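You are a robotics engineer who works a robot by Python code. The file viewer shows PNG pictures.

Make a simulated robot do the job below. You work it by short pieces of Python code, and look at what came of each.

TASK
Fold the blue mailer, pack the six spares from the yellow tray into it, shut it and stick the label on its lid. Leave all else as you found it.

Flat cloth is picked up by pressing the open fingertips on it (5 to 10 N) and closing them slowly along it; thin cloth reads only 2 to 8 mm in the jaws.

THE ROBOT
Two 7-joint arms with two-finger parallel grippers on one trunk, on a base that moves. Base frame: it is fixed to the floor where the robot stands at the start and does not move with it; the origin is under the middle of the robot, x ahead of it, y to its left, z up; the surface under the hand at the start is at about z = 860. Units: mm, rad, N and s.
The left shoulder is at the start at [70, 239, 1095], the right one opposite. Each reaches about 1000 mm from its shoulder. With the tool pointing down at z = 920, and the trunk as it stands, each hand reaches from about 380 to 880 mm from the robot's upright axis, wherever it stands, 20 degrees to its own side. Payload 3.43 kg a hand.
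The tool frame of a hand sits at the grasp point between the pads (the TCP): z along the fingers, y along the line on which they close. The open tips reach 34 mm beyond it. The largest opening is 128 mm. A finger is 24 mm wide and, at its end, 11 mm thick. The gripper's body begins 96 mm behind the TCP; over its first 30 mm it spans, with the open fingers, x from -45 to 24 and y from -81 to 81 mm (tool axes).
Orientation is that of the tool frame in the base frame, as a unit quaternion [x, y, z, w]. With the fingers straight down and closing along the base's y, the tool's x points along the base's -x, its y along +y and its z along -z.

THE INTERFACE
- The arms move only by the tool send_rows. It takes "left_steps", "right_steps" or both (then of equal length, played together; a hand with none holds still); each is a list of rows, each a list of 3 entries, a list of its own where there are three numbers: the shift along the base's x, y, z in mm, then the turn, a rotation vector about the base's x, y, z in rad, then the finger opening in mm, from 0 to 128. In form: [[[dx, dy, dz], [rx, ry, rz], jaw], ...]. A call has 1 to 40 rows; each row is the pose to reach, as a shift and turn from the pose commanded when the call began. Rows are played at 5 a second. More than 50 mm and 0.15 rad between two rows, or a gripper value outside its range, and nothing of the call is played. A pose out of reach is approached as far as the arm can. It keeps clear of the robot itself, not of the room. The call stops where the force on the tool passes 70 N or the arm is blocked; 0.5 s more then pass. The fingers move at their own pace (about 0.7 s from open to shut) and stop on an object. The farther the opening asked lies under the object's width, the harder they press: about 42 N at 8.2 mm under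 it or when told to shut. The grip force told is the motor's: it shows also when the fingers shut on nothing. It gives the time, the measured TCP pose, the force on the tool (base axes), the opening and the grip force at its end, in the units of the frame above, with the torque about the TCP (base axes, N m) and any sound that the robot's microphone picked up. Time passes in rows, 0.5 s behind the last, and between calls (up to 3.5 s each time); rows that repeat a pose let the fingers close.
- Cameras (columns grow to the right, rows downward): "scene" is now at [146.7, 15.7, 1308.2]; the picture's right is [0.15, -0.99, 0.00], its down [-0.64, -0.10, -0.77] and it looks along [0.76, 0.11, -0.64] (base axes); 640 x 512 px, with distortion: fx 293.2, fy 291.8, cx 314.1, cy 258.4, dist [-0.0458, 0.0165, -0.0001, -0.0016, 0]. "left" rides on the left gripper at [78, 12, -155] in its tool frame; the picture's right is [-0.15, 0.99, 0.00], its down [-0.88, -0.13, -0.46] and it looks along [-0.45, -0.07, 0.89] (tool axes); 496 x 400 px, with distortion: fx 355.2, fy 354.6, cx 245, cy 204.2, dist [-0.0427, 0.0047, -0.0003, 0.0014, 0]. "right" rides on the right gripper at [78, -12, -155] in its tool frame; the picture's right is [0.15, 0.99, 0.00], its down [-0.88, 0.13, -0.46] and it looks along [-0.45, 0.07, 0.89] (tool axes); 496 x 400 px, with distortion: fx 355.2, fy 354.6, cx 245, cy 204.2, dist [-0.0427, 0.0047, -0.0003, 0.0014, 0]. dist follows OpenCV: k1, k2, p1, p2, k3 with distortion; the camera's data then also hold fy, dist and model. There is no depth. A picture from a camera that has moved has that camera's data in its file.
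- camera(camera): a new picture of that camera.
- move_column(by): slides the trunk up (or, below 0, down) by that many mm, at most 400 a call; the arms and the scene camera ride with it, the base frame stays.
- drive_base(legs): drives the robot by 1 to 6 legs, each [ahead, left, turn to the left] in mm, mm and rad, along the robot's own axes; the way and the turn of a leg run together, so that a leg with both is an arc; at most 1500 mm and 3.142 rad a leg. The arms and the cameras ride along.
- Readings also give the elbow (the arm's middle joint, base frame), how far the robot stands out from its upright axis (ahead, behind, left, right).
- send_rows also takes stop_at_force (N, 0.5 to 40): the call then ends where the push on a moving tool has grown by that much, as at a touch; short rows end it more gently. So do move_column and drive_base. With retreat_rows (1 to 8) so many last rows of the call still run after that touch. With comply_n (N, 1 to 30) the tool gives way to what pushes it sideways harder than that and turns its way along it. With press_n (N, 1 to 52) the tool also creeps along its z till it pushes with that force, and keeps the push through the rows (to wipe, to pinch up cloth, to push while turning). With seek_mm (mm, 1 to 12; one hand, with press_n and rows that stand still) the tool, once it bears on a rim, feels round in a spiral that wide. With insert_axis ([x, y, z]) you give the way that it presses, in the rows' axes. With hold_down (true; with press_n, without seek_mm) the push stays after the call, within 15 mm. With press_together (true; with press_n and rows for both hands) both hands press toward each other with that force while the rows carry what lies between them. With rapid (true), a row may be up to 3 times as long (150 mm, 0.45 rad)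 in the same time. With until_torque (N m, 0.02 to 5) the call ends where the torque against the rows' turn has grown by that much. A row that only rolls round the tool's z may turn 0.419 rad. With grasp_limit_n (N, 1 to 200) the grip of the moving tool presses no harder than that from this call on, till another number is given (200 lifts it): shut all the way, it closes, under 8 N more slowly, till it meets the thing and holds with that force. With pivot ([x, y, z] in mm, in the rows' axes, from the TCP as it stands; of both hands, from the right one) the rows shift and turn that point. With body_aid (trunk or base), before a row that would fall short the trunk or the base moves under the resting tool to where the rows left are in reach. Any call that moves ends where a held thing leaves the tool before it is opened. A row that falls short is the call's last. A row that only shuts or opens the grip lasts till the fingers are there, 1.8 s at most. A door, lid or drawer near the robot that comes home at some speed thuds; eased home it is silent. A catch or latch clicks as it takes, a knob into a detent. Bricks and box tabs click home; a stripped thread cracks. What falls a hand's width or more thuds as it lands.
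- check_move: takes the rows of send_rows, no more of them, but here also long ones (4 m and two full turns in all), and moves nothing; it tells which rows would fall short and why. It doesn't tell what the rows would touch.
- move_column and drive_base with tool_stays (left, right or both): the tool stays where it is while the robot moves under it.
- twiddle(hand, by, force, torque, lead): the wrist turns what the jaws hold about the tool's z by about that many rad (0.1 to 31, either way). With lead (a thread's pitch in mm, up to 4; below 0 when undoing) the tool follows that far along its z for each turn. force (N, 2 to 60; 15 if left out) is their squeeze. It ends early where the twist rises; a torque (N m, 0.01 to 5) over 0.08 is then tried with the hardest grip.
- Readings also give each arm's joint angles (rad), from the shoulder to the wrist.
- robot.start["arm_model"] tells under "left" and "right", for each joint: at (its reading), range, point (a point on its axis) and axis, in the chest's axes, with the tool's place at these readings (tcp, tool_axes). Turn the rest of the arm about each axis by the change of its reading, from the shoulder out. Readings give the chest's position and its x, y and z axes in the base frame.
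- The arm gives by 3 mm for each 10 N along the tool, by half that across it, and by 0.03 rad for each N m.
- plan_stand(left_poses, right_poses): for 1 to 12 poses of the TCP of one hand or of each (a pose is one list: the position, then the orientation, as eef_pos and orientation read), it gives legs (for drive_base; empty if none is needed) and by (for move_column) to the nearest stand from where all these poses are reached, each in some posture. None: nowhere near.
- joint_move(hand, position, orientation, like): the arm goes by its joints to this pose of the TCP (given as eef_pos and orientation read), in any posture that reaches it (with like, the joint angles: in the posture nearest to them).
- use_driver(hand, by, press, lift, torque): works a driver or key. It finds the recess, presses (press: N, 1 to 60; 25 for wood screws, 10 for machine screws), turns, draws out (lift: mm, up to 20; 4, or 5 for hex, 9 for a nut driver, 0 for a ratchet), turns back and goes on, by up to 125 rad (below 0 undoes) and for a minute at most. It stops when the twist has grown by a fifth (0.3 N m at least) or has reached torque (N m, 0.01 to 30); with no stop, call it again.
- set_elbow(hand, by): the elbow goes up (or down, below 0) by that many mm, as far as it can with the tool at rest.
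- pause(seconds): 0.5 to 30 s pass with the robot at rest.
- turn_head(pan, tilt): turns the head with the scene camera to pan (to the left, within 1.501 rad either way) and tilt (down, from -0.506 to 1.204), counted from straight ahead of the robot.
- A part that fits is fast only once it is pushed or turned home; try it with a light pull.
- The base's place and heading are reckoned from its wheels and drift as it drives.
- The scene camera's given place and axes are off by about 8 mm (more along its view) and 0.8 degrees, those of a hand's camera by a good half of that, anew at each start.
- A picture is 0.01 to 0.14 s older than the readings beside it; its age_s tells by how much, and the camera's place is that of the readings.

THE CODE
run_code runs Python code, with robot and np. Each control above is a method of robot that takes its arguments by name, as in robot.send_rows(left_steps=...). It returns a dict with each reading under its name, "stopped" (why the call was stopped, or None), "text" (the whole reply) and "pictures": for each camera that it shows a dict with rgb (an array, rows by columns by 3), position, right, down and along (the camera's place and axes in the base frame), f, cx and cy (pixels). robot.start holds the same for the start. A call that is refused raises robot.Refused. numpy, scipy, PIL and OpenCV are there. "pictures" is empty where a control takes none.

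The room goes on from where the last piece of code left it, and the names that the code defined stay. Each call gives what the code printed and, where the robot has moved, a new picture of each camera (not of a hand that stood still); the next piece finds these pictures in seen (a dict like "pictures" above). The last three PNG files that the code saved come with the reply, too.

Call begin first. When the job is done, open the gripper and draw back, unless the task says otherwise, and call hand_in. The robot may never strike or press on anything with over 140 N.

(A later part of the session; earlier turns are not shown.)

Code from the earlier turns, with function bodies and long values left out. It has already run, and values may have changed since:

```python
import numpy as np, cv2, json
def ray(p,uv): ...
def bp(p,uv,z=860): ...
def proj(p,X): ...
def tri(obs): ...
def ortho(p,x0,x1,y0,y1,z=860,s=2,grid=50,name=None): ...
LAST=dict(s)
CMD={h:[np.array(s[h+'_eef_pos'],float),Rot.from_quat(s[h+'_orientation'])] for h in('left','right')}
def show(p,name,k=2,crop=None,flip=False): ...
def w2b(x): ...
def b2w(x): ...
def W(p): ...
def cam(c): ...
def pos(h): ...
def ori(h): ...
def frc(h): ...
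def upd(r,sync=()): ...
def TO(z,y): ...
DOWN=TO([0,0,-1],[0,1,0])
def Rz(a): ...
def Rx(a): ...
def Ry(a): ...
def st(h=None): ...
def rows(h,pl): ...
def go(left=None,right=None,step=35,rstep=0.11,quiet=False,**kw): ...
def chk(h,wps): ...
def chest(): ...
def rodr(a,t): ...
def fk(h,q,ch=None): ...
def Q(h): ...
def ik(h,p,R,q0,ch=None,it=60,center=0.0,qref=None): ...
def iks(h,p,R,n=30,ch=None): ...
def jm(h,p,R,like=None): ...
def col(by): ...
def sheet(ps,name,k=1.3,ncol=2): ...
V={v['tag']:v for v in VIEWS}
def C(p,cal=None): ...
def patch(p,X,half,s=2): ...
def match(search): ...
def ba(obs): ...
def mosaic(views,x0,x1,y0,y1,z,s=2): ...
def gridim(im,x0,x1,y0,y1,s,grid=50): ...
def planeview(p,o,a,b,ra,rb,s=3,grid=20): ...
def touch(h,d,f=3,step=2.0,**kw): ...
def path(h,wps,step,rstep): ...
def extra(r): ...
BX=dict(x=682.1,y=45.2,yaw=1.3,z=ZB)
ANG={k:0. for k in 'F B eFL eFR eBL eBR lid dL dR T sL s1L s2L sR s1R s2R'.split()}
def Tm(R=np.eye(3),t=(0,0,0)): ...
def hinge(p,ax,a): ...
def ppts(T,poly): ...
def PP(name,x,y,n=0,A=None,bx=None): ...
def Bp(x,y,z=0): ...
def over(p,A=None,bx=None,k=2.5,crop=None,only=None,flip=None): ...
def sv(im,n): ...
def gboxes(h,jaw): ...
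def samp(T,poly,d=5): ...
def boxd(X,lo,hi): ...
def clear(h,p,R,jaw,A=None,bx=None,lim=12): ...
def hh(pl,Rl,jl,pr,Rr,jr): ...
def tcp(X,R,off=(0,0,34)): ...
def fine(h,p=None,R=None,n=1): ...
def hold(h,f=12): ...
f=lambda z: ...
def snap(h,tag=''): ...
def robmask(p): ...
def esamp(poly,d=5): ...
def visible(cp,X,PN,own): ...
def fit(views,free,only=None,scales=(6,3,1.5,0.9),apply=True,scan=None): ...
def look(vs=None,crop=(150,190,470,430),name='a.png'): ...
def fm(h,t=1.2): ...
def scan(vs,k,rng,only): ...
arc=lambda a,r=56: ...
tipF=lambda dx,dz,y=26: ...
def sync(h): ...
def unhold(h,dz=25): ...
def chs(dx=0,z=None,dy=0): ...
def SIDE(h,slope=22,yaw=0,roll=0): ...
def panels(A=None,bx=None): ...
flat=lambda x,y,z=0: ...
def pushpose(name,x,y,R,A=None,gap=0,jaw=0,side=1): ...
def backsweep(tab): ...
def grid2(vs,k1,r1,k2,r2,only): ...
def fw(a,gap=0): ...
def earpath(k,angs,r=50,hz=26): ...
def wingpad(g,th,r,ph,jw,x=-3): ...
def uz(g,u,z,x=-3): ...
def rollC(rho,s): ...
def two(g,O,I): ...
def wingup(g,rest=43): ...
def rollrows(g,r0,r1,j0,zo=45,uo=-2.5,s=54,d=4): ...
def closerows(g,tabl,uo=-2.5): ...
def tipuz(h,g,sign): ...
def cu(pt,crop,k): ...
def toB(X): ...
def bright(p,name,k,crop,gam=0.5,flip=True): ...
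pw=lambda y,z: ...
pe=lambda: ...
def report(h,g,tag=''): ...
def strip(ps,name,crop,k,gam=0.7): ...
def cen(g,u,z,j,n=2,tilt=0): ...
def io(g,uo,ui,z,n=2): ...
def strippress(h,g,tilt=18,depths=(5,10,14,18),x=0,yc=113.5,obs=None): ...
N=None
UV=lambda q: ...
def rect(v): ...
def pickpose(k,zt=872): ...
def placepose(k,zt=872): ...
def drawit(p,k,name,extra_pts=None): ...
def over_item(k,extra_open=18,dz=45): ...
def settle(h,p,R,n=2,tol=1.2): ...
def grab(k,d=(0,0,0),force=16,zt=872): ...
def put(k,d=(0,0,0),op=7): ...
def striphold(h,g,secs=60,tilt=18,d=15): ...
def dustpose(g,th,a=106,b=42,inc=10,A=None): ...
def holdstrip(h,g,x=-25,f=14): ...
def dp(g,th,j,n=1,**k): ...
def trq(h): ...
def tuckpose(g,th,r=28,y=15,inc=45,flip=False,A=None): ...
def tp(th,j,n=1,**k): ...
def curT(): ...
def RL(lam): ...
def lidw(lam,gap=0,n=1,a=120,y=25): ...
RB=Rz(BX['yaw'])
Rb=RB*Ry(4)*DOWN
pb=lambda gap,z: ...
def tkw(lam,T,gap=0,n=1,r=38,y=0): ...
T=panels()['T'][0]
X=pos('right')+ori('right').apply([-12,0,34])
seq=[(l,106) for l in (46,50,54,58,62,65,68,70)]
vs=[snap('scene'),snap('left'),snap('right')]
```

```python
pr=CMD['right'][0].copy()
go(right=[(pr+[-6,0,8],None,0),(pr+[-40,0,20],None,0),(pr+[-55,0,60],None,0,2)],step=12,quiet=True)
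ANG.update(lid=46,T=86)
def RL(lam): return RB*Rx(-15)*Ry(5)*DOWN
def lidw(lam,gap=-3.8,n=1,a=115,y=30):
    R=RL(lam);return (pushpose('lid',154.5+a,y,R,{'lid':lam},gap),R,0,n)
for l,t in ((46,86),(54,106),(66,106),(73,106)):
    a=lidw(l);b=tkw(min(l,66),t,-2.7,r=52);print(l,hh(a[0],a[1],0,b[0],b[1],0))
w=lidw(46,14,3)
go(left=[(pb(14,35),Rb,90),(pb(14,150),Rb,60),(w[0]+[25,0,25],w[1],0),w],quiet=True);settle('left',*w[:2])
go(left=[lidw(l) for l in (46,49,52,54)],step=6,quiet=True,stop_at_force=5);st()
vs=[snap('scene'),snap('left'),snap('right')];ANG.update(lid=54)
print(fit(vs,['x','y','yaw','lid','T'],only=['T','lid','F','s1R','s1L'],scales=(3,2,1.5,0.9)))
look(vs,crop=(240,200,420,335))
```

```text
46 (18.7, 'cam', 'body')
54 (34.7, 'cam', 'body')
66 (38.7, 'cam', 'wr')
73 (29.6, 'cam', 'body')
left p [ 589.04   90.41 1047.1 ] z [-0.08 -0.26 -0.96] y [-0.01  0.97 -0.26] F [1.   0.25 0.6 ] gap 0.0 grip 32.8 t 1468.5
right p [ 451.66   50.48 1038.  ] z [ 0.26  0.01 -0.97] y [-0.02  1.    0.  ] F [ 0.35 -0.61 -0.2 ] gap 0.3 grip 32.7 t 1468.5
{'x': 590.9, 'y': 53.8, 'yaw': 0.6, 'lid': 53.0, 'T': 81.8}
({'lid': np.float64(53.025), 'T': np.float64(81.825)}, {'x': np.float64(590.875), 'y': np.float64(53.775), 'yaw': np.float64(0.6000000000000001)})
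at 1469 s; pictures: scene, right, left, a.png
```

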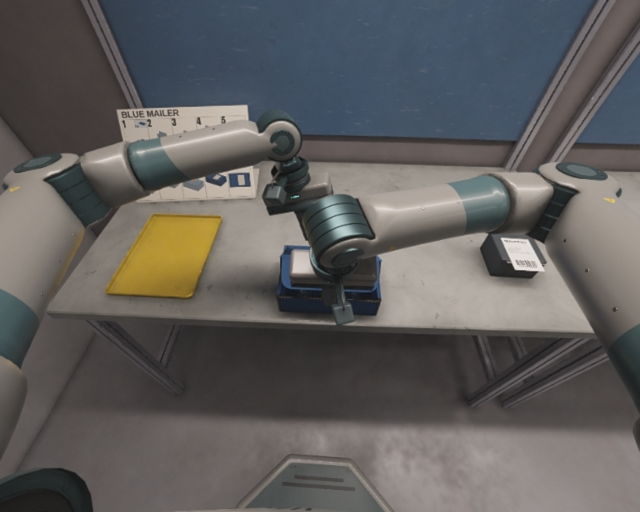

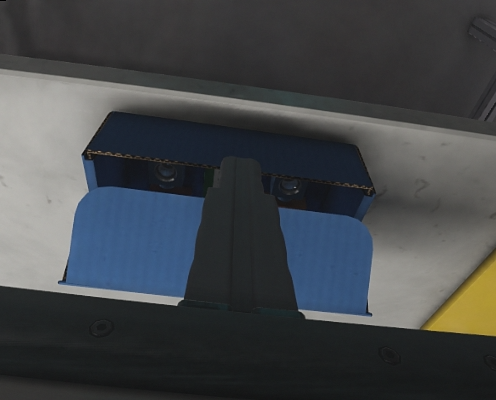

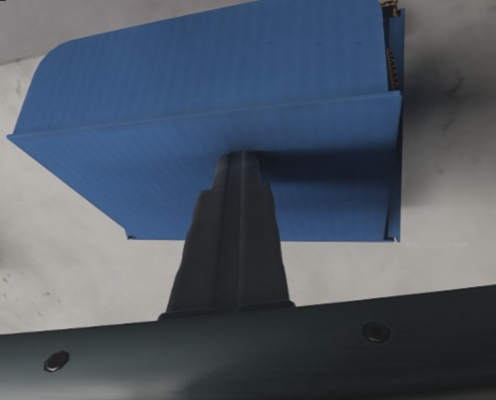

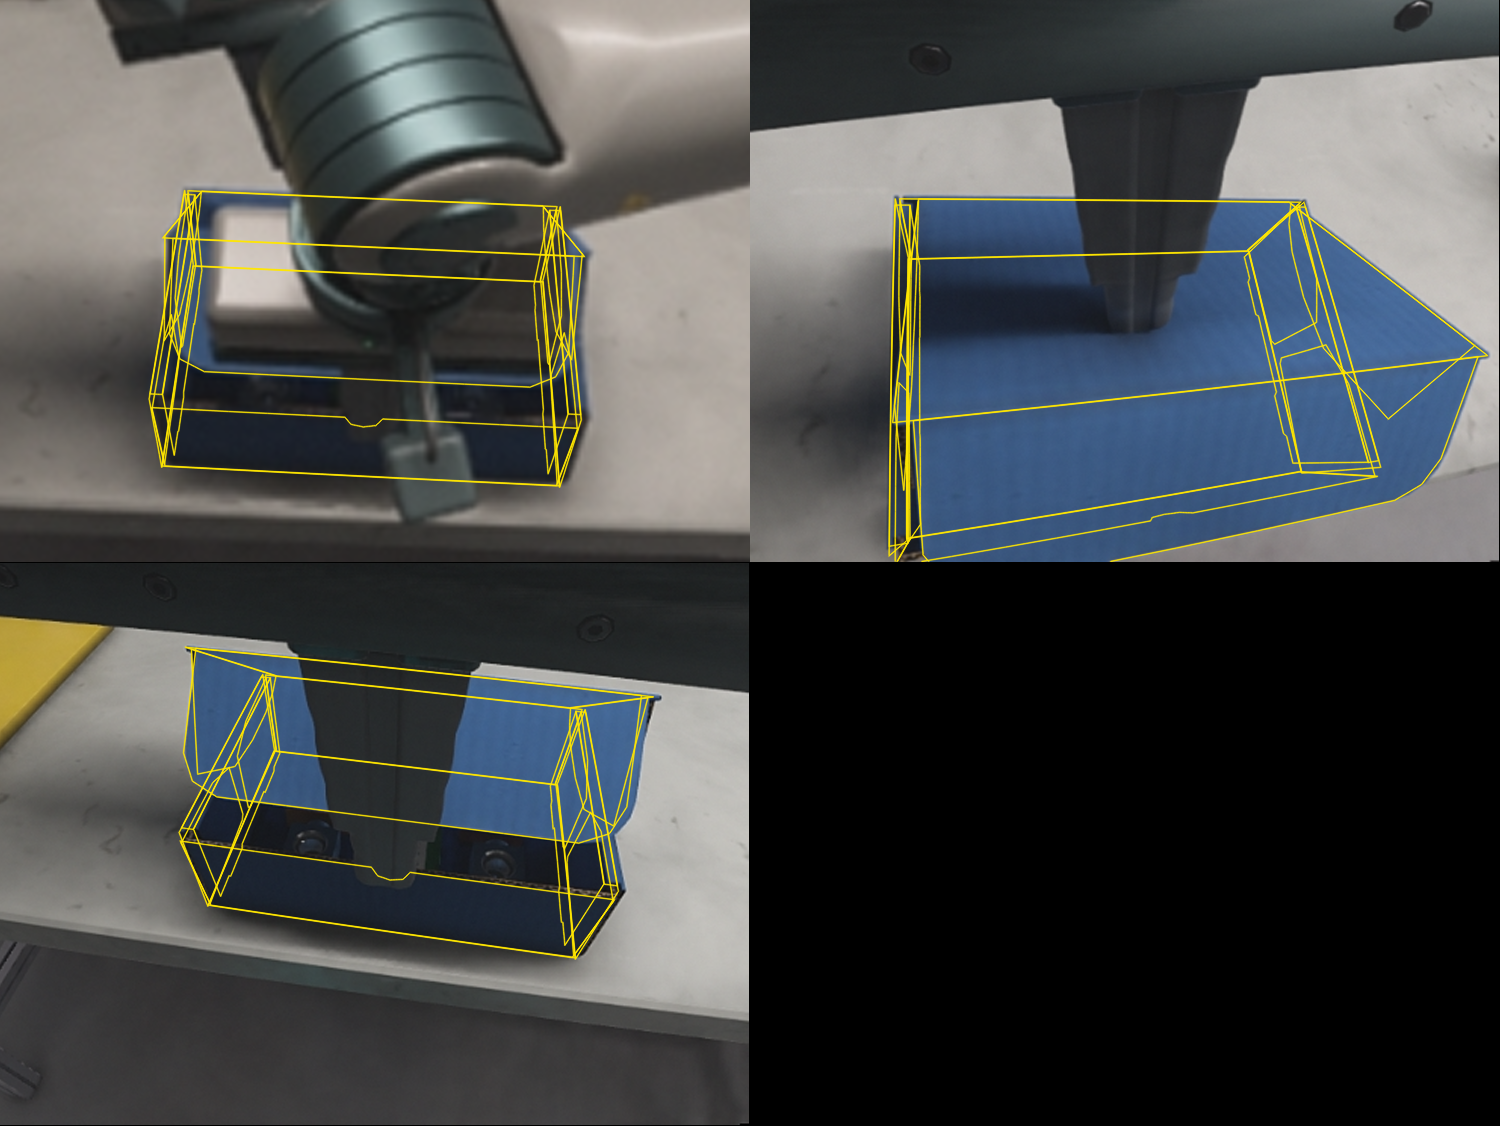

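```python
BX.update(x=591.5,y=51.8,yaw=0.7);RB=Rz(BX['yaw']);RR=RB*Rx(8)*Ry(-16)*DOWN
def tkw(lam,T,gap=-2.7,n=1,r=48,y=-6):
    return (pushpose('T',307.5+r,y,RR,{'lid':lam,'T':T},gap),RR,0,n)
w=tkw(53,82,10,3)
go(right=[(w[0]+[-20,0,5],RR,0),w],quiet=True);settle('right',*w[:2])
r=go(right=[tkw(53,t) for t in (82,88,94,100,104,108)],step=5,quiet=True,stop_at_force=8);st()
vs=[snap('scene'),snap('left'),snap('right')];ANG.update(lid=53.5,T=105)
print(fit(vs,['x','yaw','lid','T'],only=['T','lid','F','s1R','s1L'],scales=(2,1.5,0.9)))
look(vs,crop=(240,200,420,335))
T=panels()['T'][0];X=pos('right')+ori('right').apply([-12,0,34]);print(np.linalg.inv(T)@np.r_[X,1]-[307.5,0,0,0],toB(X))
```

```text
left p [ 587.88   89.16 1047.9 ] z [-0.08 -0.26 -0.96] y [-0.01  0.97 -0.26] F [-1.06  0.28  0.9 ] gap 0.0 grip 32.7 t 1473.7
right p [ 514.55   40.27 1024.9 ] z [ 0.27  0.14 -0.95] y [-0.02  0.99  0.14] F [-4.32  0.11  1.2 ] gap 0.3 grip 32.4 t 1473.7
{'x': 590.6, 'yaw': 0.8, 'lid': 53.1, 'T': 105.1}
({'lid': np.float64(53.125), 'T': np.float64(105.125)}, {'x': np.float64(590.625), 'yaw': np.float64(0.8125)})
[40.04 -6.14  0.47  1.  ] [-55.5  -6.2 132.3]
at 1474 s; pictures: scene, right, a.png
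```

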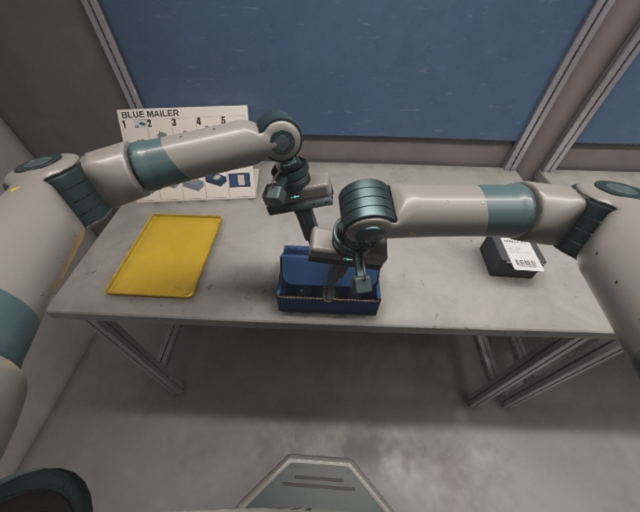

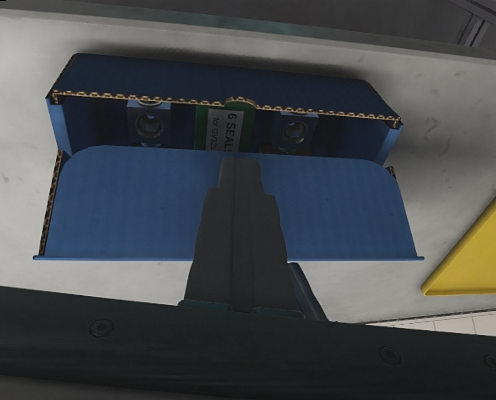

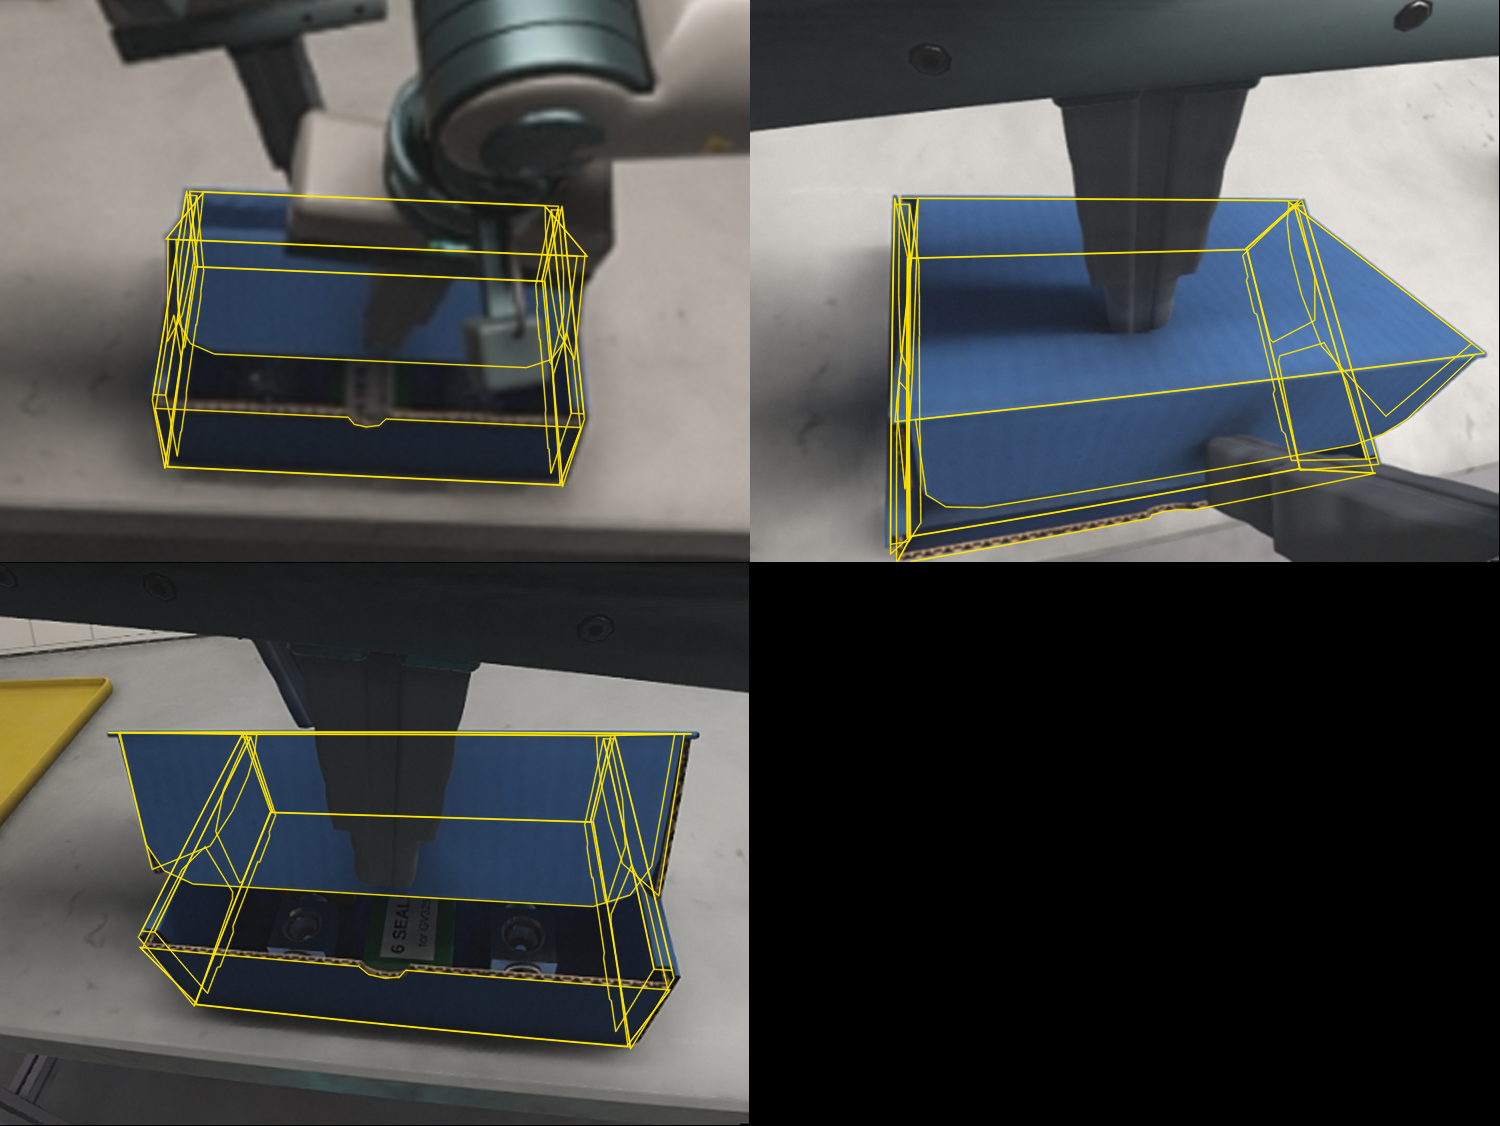

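```python
BX.update(x=591.5,yaw=0.7)
ls=(55,58,61,64,67,70,72)
r=go(right=[tkw(l,108) for l in ls],left=[lidw(l+1) for l in ls],step=7,quiet=True,stop_at_force=6);st()
vs=[snap('scene'),snap('left'),snap('right')];ANG.update(lid=72,T=105)
print(fit(vs,['x','lid','T'],only=['T','lid','F','s1R','s1L'],scales=(2,1.5,0.9)))
look(vs,crop=(240,200,420,335))
bright(vs[2],'b.png',2.4,(0,0,496,330),0.6)
```

```text
left p [ 566.13   87.91 1013.3 ] z [-0.08 -0.25 -0.96] y [-0.01  0.97 -0.26] F [1.15 0.42 1.2 ] gap 0.0 grip 32.9 t 1476.9
right p [505.17  39.25 974.3 ] z [ 0.27  0.14 -0.95] y [-0.02  0.99  0.14] F [-3.45 -0.12 -0.3 ] gap 0.3 grip 32.9 t 1476.9
{'x': 590.5, 'lid': 72.5, 'T': 103.5}
({'lid': np.float64(72.5), 'T': np.float64(103.5)}, {'x': np.float64(590.5)})
at 1477 s; pictures: scene, right, left, a.png, b.png
```

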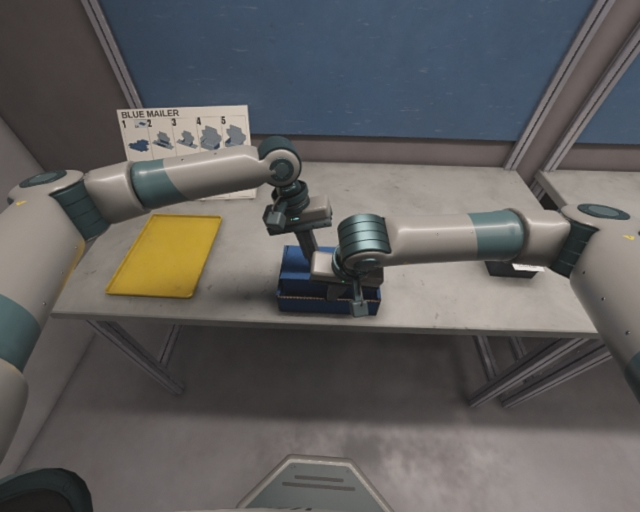

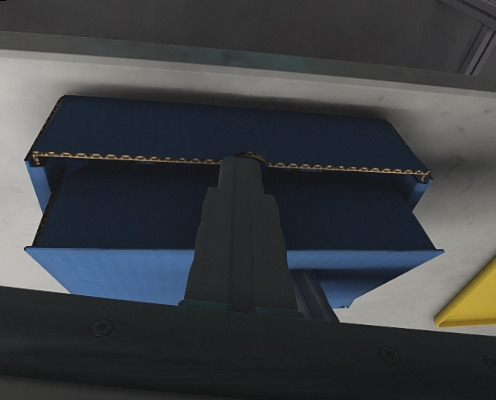

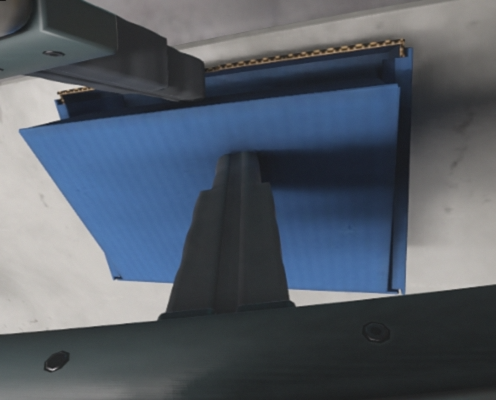

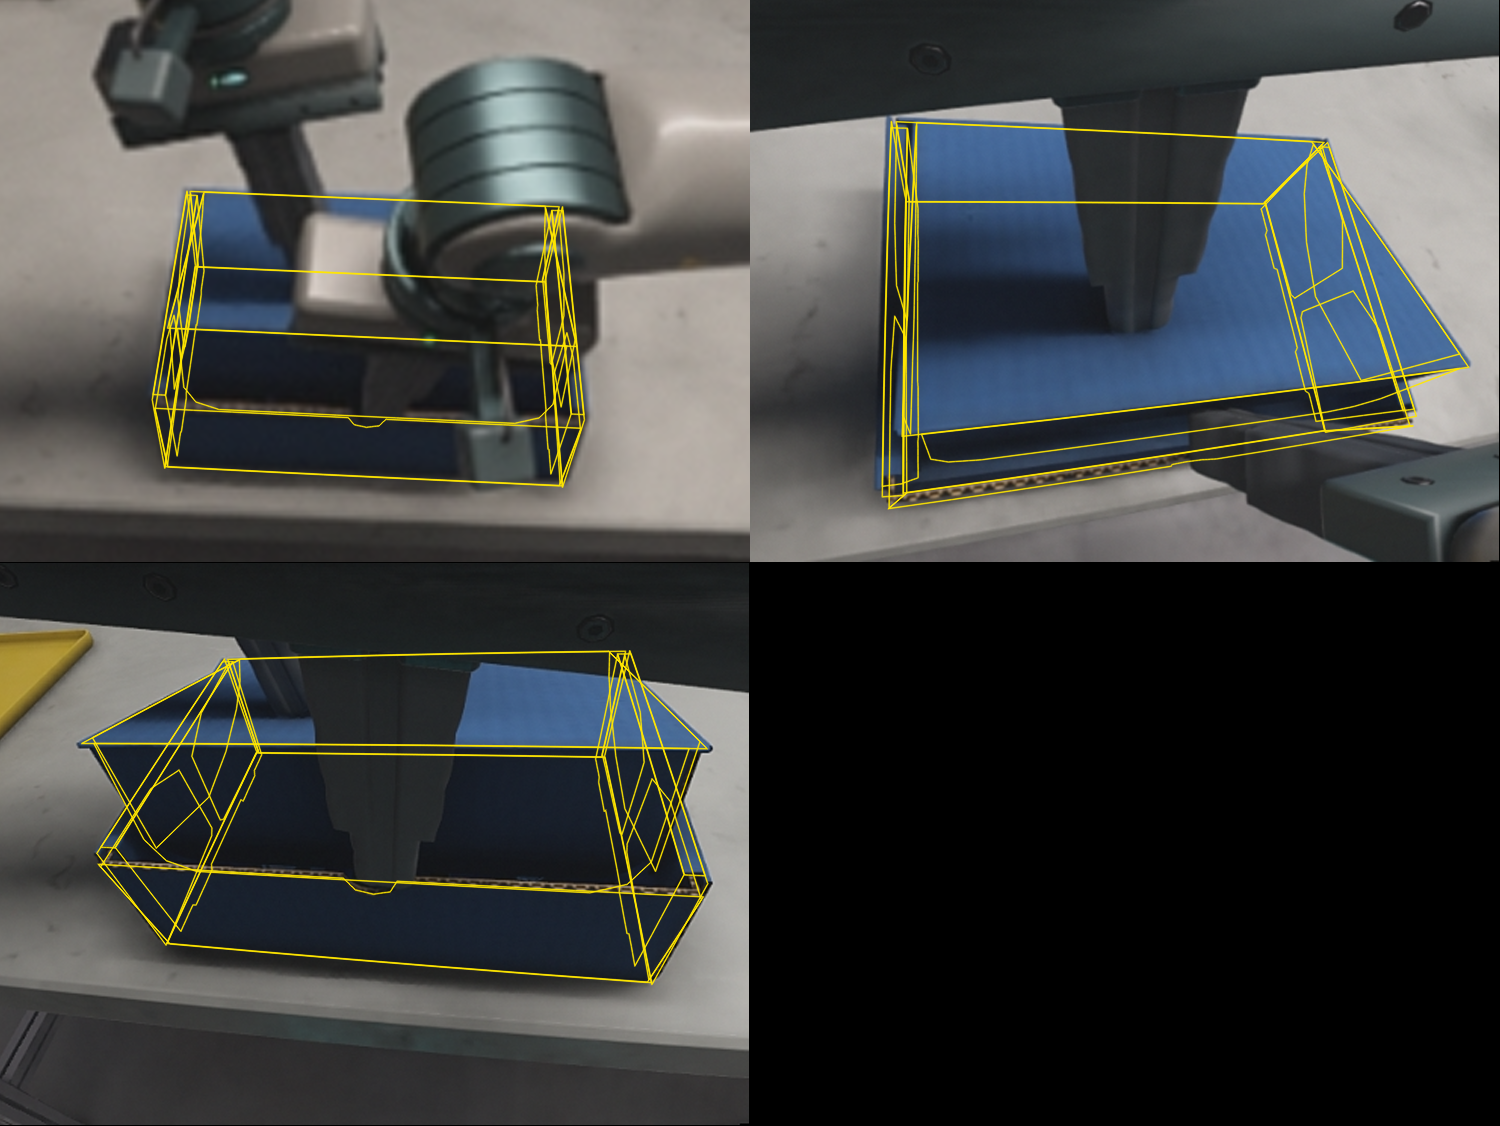

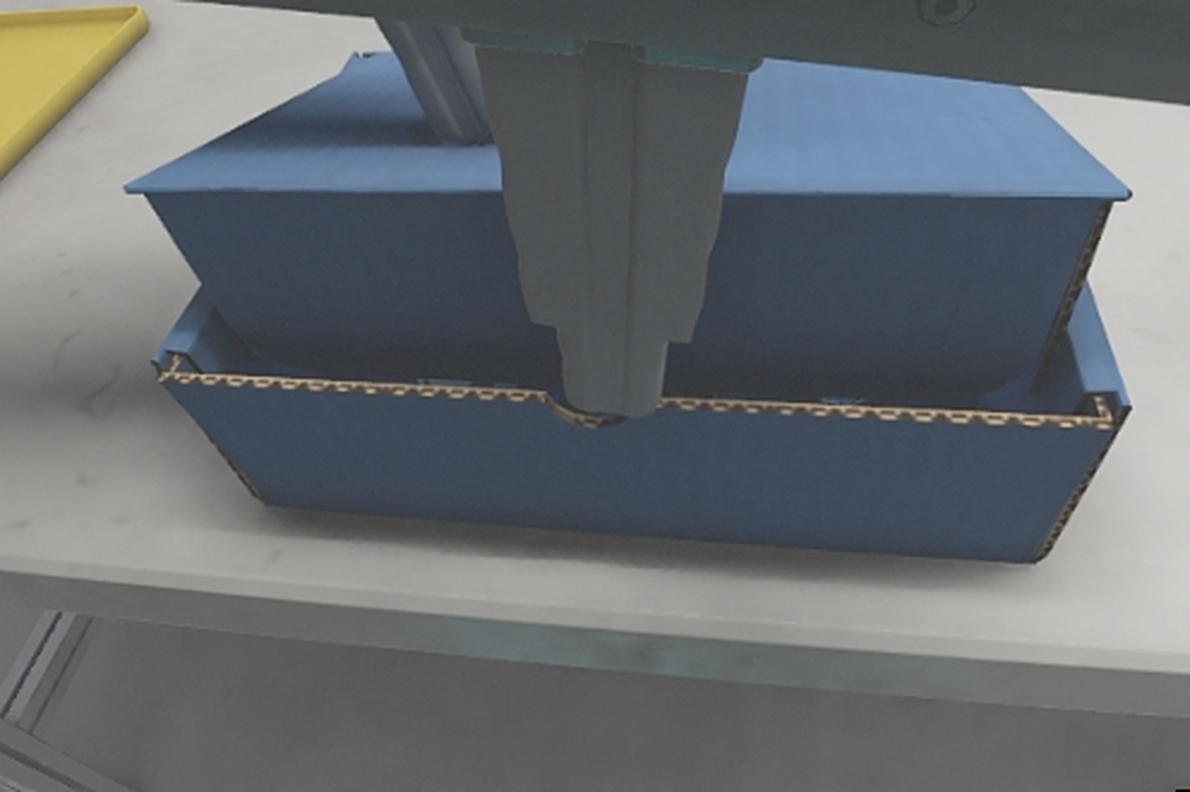

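```python
pr=CMD['right'][0].copy()
go(right=[(pr+[-8,0,3],None,0),(pr+[-30,0,12],None,0),(pr+[-50,-10,40],None,0,2)],step=12,quiet=True)
for a0,a1 in ((73,80),(80,86),(86,91)):
    r=go(left=[lidw(l) for l in np.linspace(a0,a1,4)[1:]],step=4,quiet=True,stop_at_force=5);print(a1,toB(pos('left')+ori('left').apply([0,0,34])),frc('left'))
    if r['stopped']:break
vs=[snap('scene'),snap('left'),snap('right')];ANG.update(lid=a1,T=87)
print(fit(vs,['x','lid'],only=['lid','F','s1R','s1L'],scales=(2,1.5,0.9)))
look(vs,crop=(240,200,420,335))
bright(vs[2],'b.png',2.4,(0,0,496,330),0.6)
```

```text
80 [-33.8  28.3 101.9] [ 0.65 -1.83  1.4 ]
86 [-34.8  29.5  88.2] [-0.28 -0.65  2.  ]
91 [-35.2  30.2  80.5] [-1.38  0.26  1.6 ]
{'x': 590.6, 'lid': 90.6}
({'lid': np.float64(90.6)}, {'x': np.float64(590.6)})
at 1483 s; pictures: scene, right, left, a.png, b.png
```

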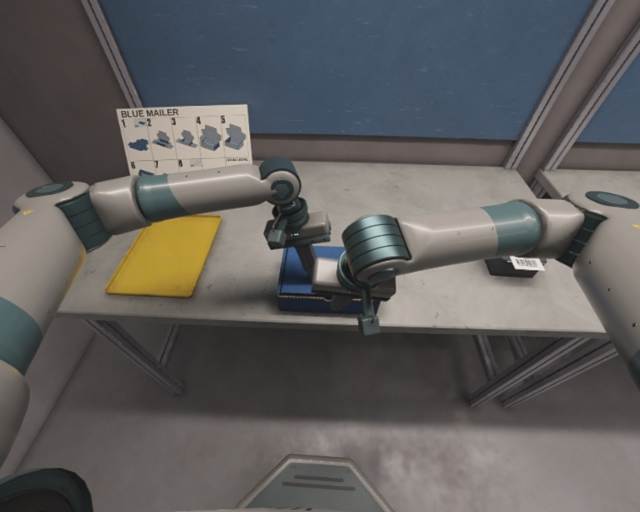

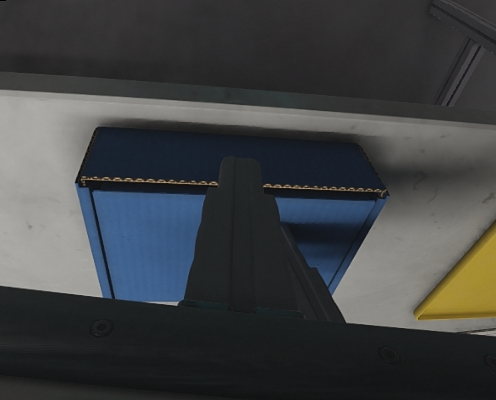

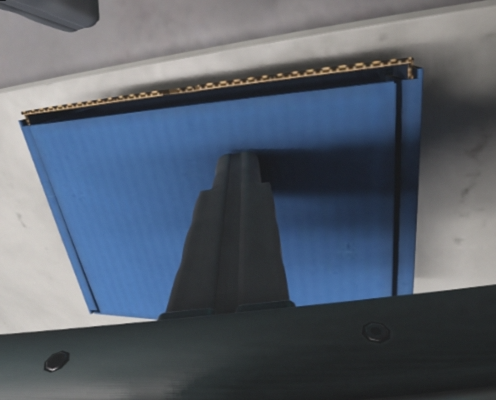

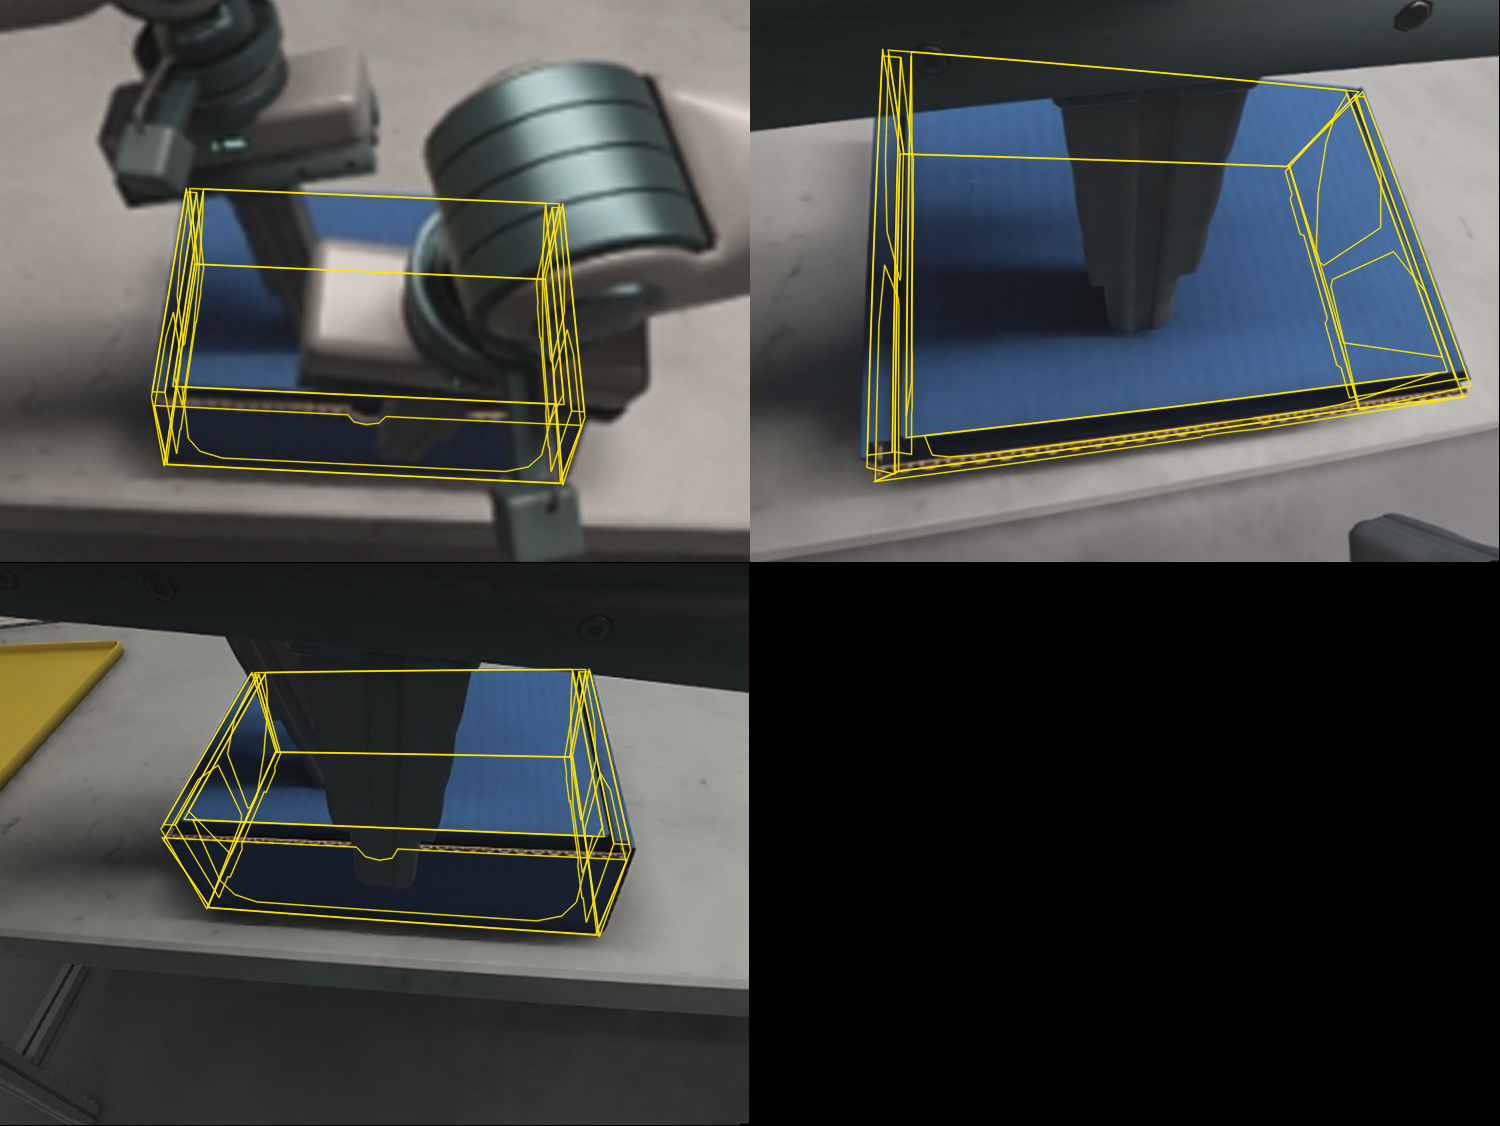

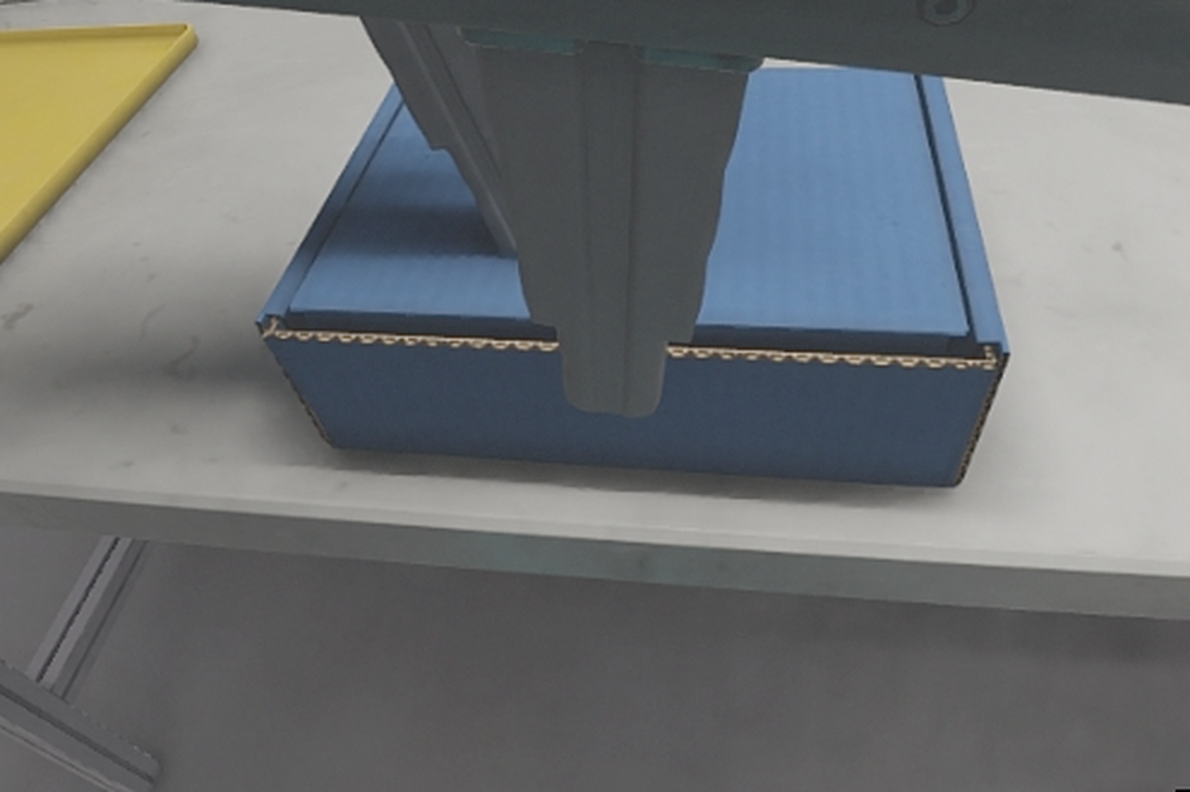

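```python
r=touch('left',[0,0,-14],4,1.0,quiet=True);print(toB(pos('left')+ori('left').apply([0,0,34])),frc('left'))
go(left=[(CMD['left'][0]-[0,0,1.5],None,0,3)],quiet=True);upd(robot.pause(seconds=2));print(toB(pos('left')+ori('left').apply([0,0,34])),b2w(LAST['left_mean force']));TSHUT=LAST['time']
LV=[]
go(right=[(np.array([470,-120,1060.]),Ry(-10)*DOWN,60)],quiet=True)
for p,R in (([560,-400,1090],Ry(-5)*DOWN),([640,-470,1070],Ry(-5)*DOWN),([540,-470,1030],Ry(-35)*DOWN)):
    go(right=[(np.array(p,float),R,110,4)]);LV.append(snap('right'))
for i,t in enumerate(LV): bright(t,'abc'[i]+'.png',2.5,(0,0,496,320),0.9)
```

```text
STOPPED stopped in row 9 (left hand): the force on the tool changed by as much as was asked; the commanded pose now lies on the row's line, as far along as the tool got
[-35.6  29.6  75.7] [ 0.16 -0.56  2.5 ]
[-35.5  29.8  75.2] [-0.64 -0.4   4.4 ]
right p [ 559.94 -400.2  1090.1 ] z [ 0.09 -0.   -1.  ] y [-0.01  1.   -0.  ] F [-0.04  0.63  0.  ] gap 110.1 grip 0.1 t 1493.0
right p [ 635.89 -469.45 1068.9 ] z [ 0.09 -0.   -1.  ] y [-0.01  1.   -0.  ] F [-0.07  0.12  0.4 ] gap 110.1 grip 0.0 t 1494.3
   off target by 4.3 mm 0.012 rad
right p [ 540.08 -470.56 1028.5 ] z [ 0.57  0.   -0.82] y [-0.01  1.   -0.  ] F [ 0.19 -0.05  0.  ] gap 110.1 grip 0.1 t 1495.9
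at 1496 s; pictures: scene, right, left, a.png, b.png, c.png
```

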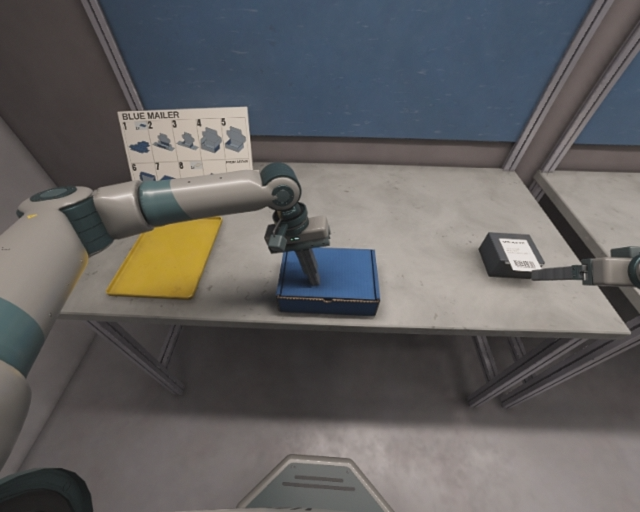

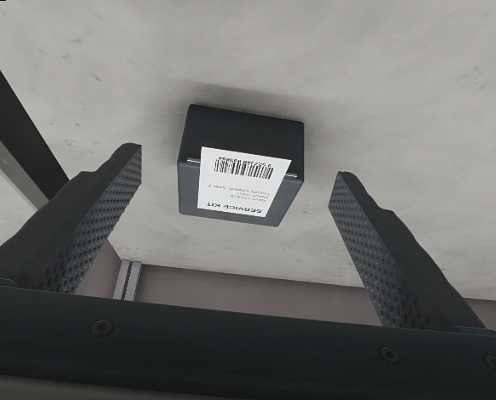

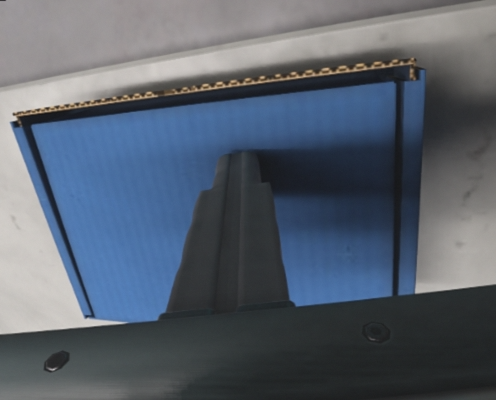

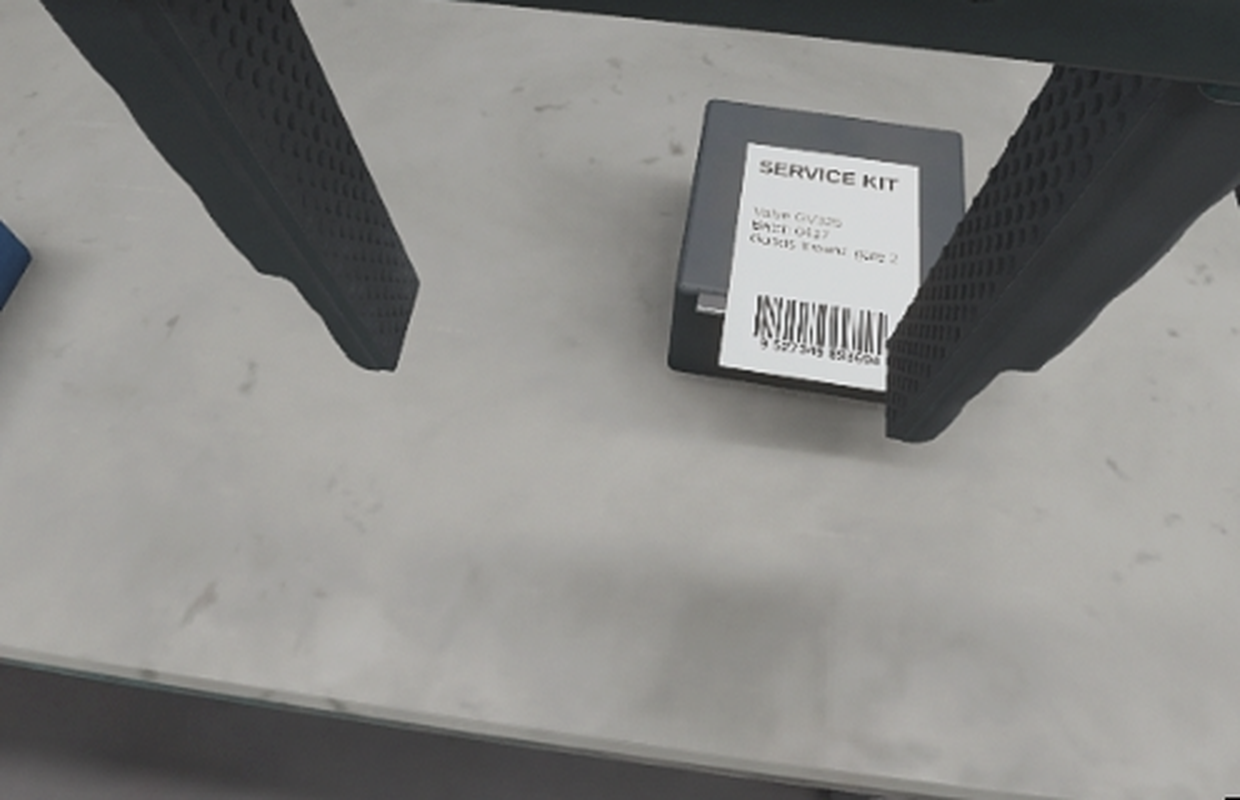

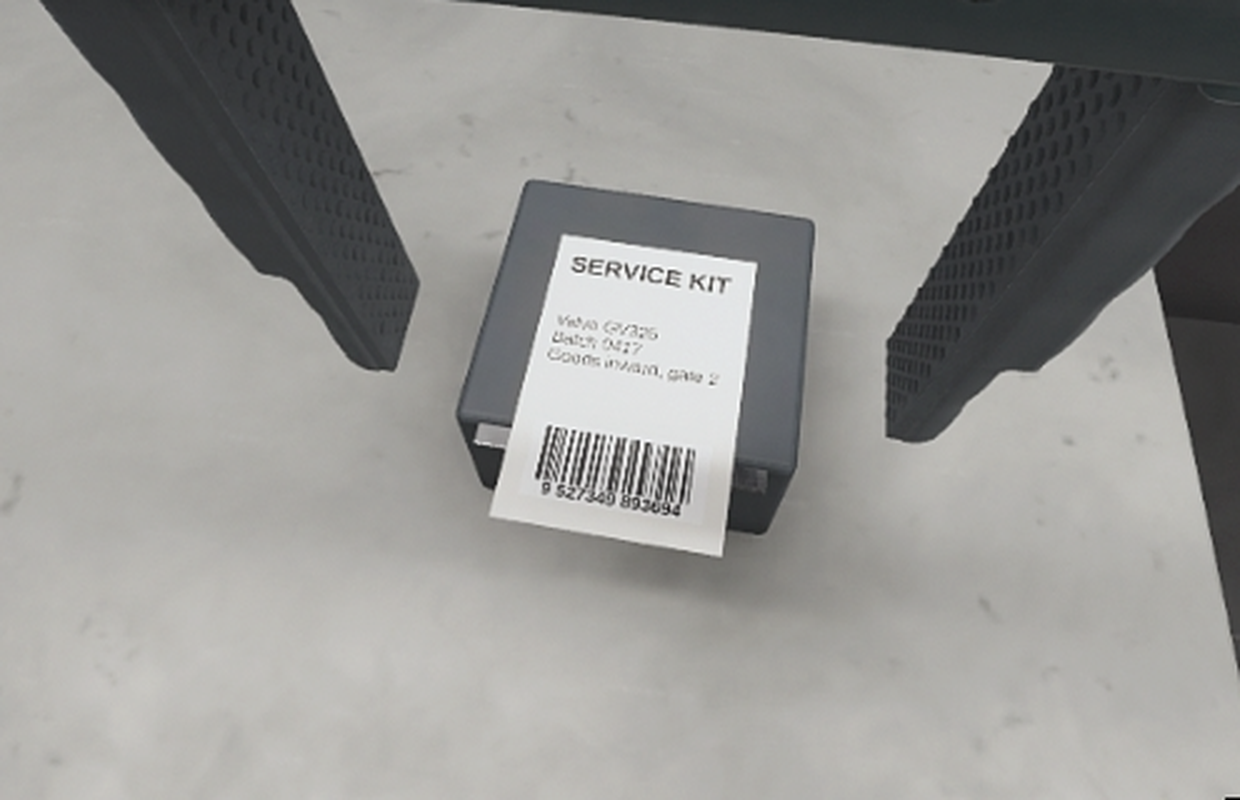

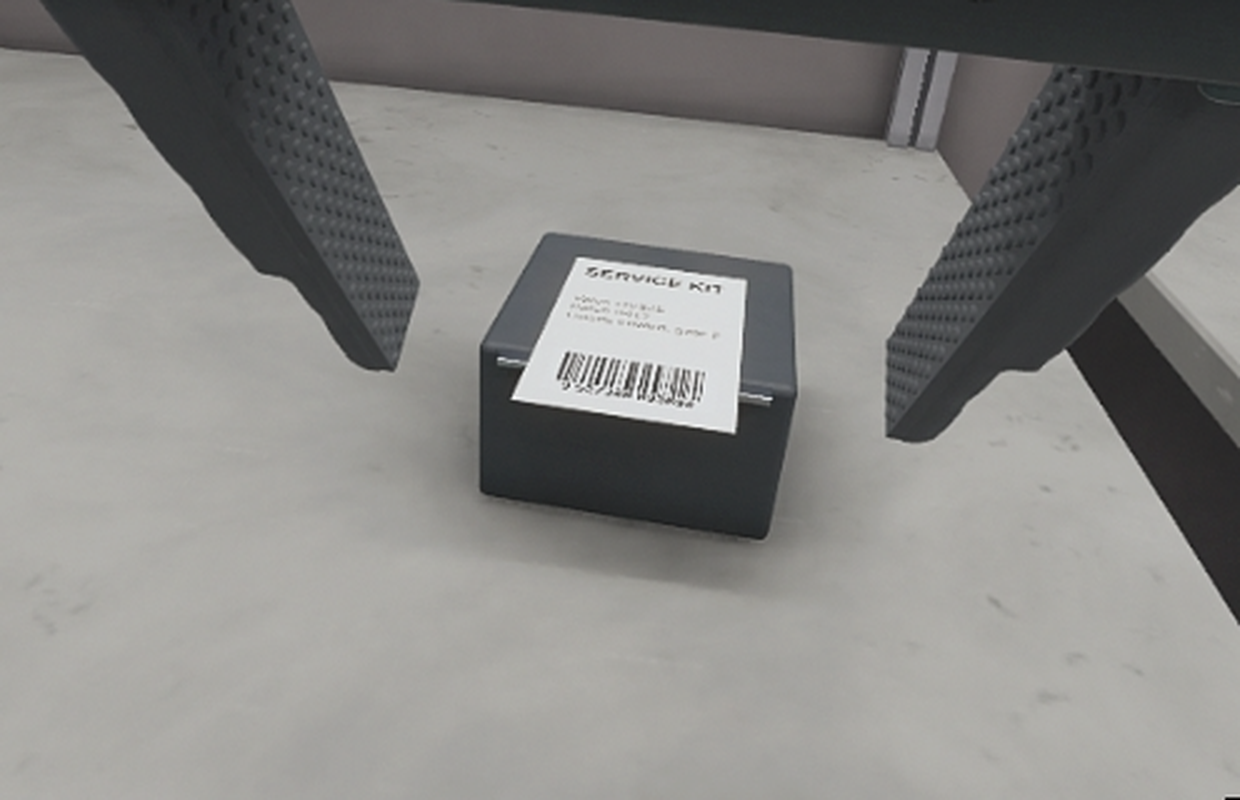

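```python
CS=[C(t) for t in LV]
pts={'far-left':[(747,142),(562,235),(577,257)],'far-right':[(918,168),(757,261),(747,279)],'near-right':[N,(722,556),(736,433)],'near-left':[(719,365),(489,516),(511,399)],
'bar-left':[(696,309),(474,441),(498,360)],'bar-right':[N,(766,493),(772,399)],'top-nl':[(678,287),(457,412),(481,345)],'top-nr':[N,(797,470),(797,393)],'top-fl':[(709,99),(526,180),(546,233)],'top-fr':[(962,133),(816,220),(792,266)]}
LP={}
for k,l in pts.items():
    X,e=tri([(CS[i],UV(q)) for i,q in enumerate(l) if q]);LP[k]=X;print(k,X.round(1),np.round(e,1))
print([ (i,v['cam'],v.get('tag'),np.round(b2w(v['position']))) for i,v in enumerate(V)])
```

```text
far-left [ 741.6 -424.5  938.3] [1.5 1.1 1.1]
far-right [ 740.1 -500.9  938.8] [0.7 0.1 0.6]
near-right [ 626.5 -498.5  937.1] [0.6 0.5]
near-left [ 628.  -422.8  937.6] [1.7 0.9 1.8]
bar-left [ 653.  -411.4  935.8] [1.2 0.5 1.3]
bar-right [ 649.3 -510.8  937.3] [0.5 0.5]
top-nl [ 662.6 -402.7  935.1] [1.4 0.5 1.7]
top-nr [ 660.1 -520.7  934.3] [0.7 0.7]
top-fl [ 767.7 -404.5  936.2] [1.4 0.8 0.9]
top-fr [ 766.5 -522.5  935.8] [1.1 0.9 0.9]
Traceback (most recent call last):
  File "code147", line 8, in <module>
    print([ (i,v['cam'],v.get('tag'),np.round(b2w(v['position']))) for i,v in enumerate(V)])
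               ~^^^^^^^
TypeError: string indices must be integers, not 'str'
at 1496 s; pictures: none, as the robot has not moved
```

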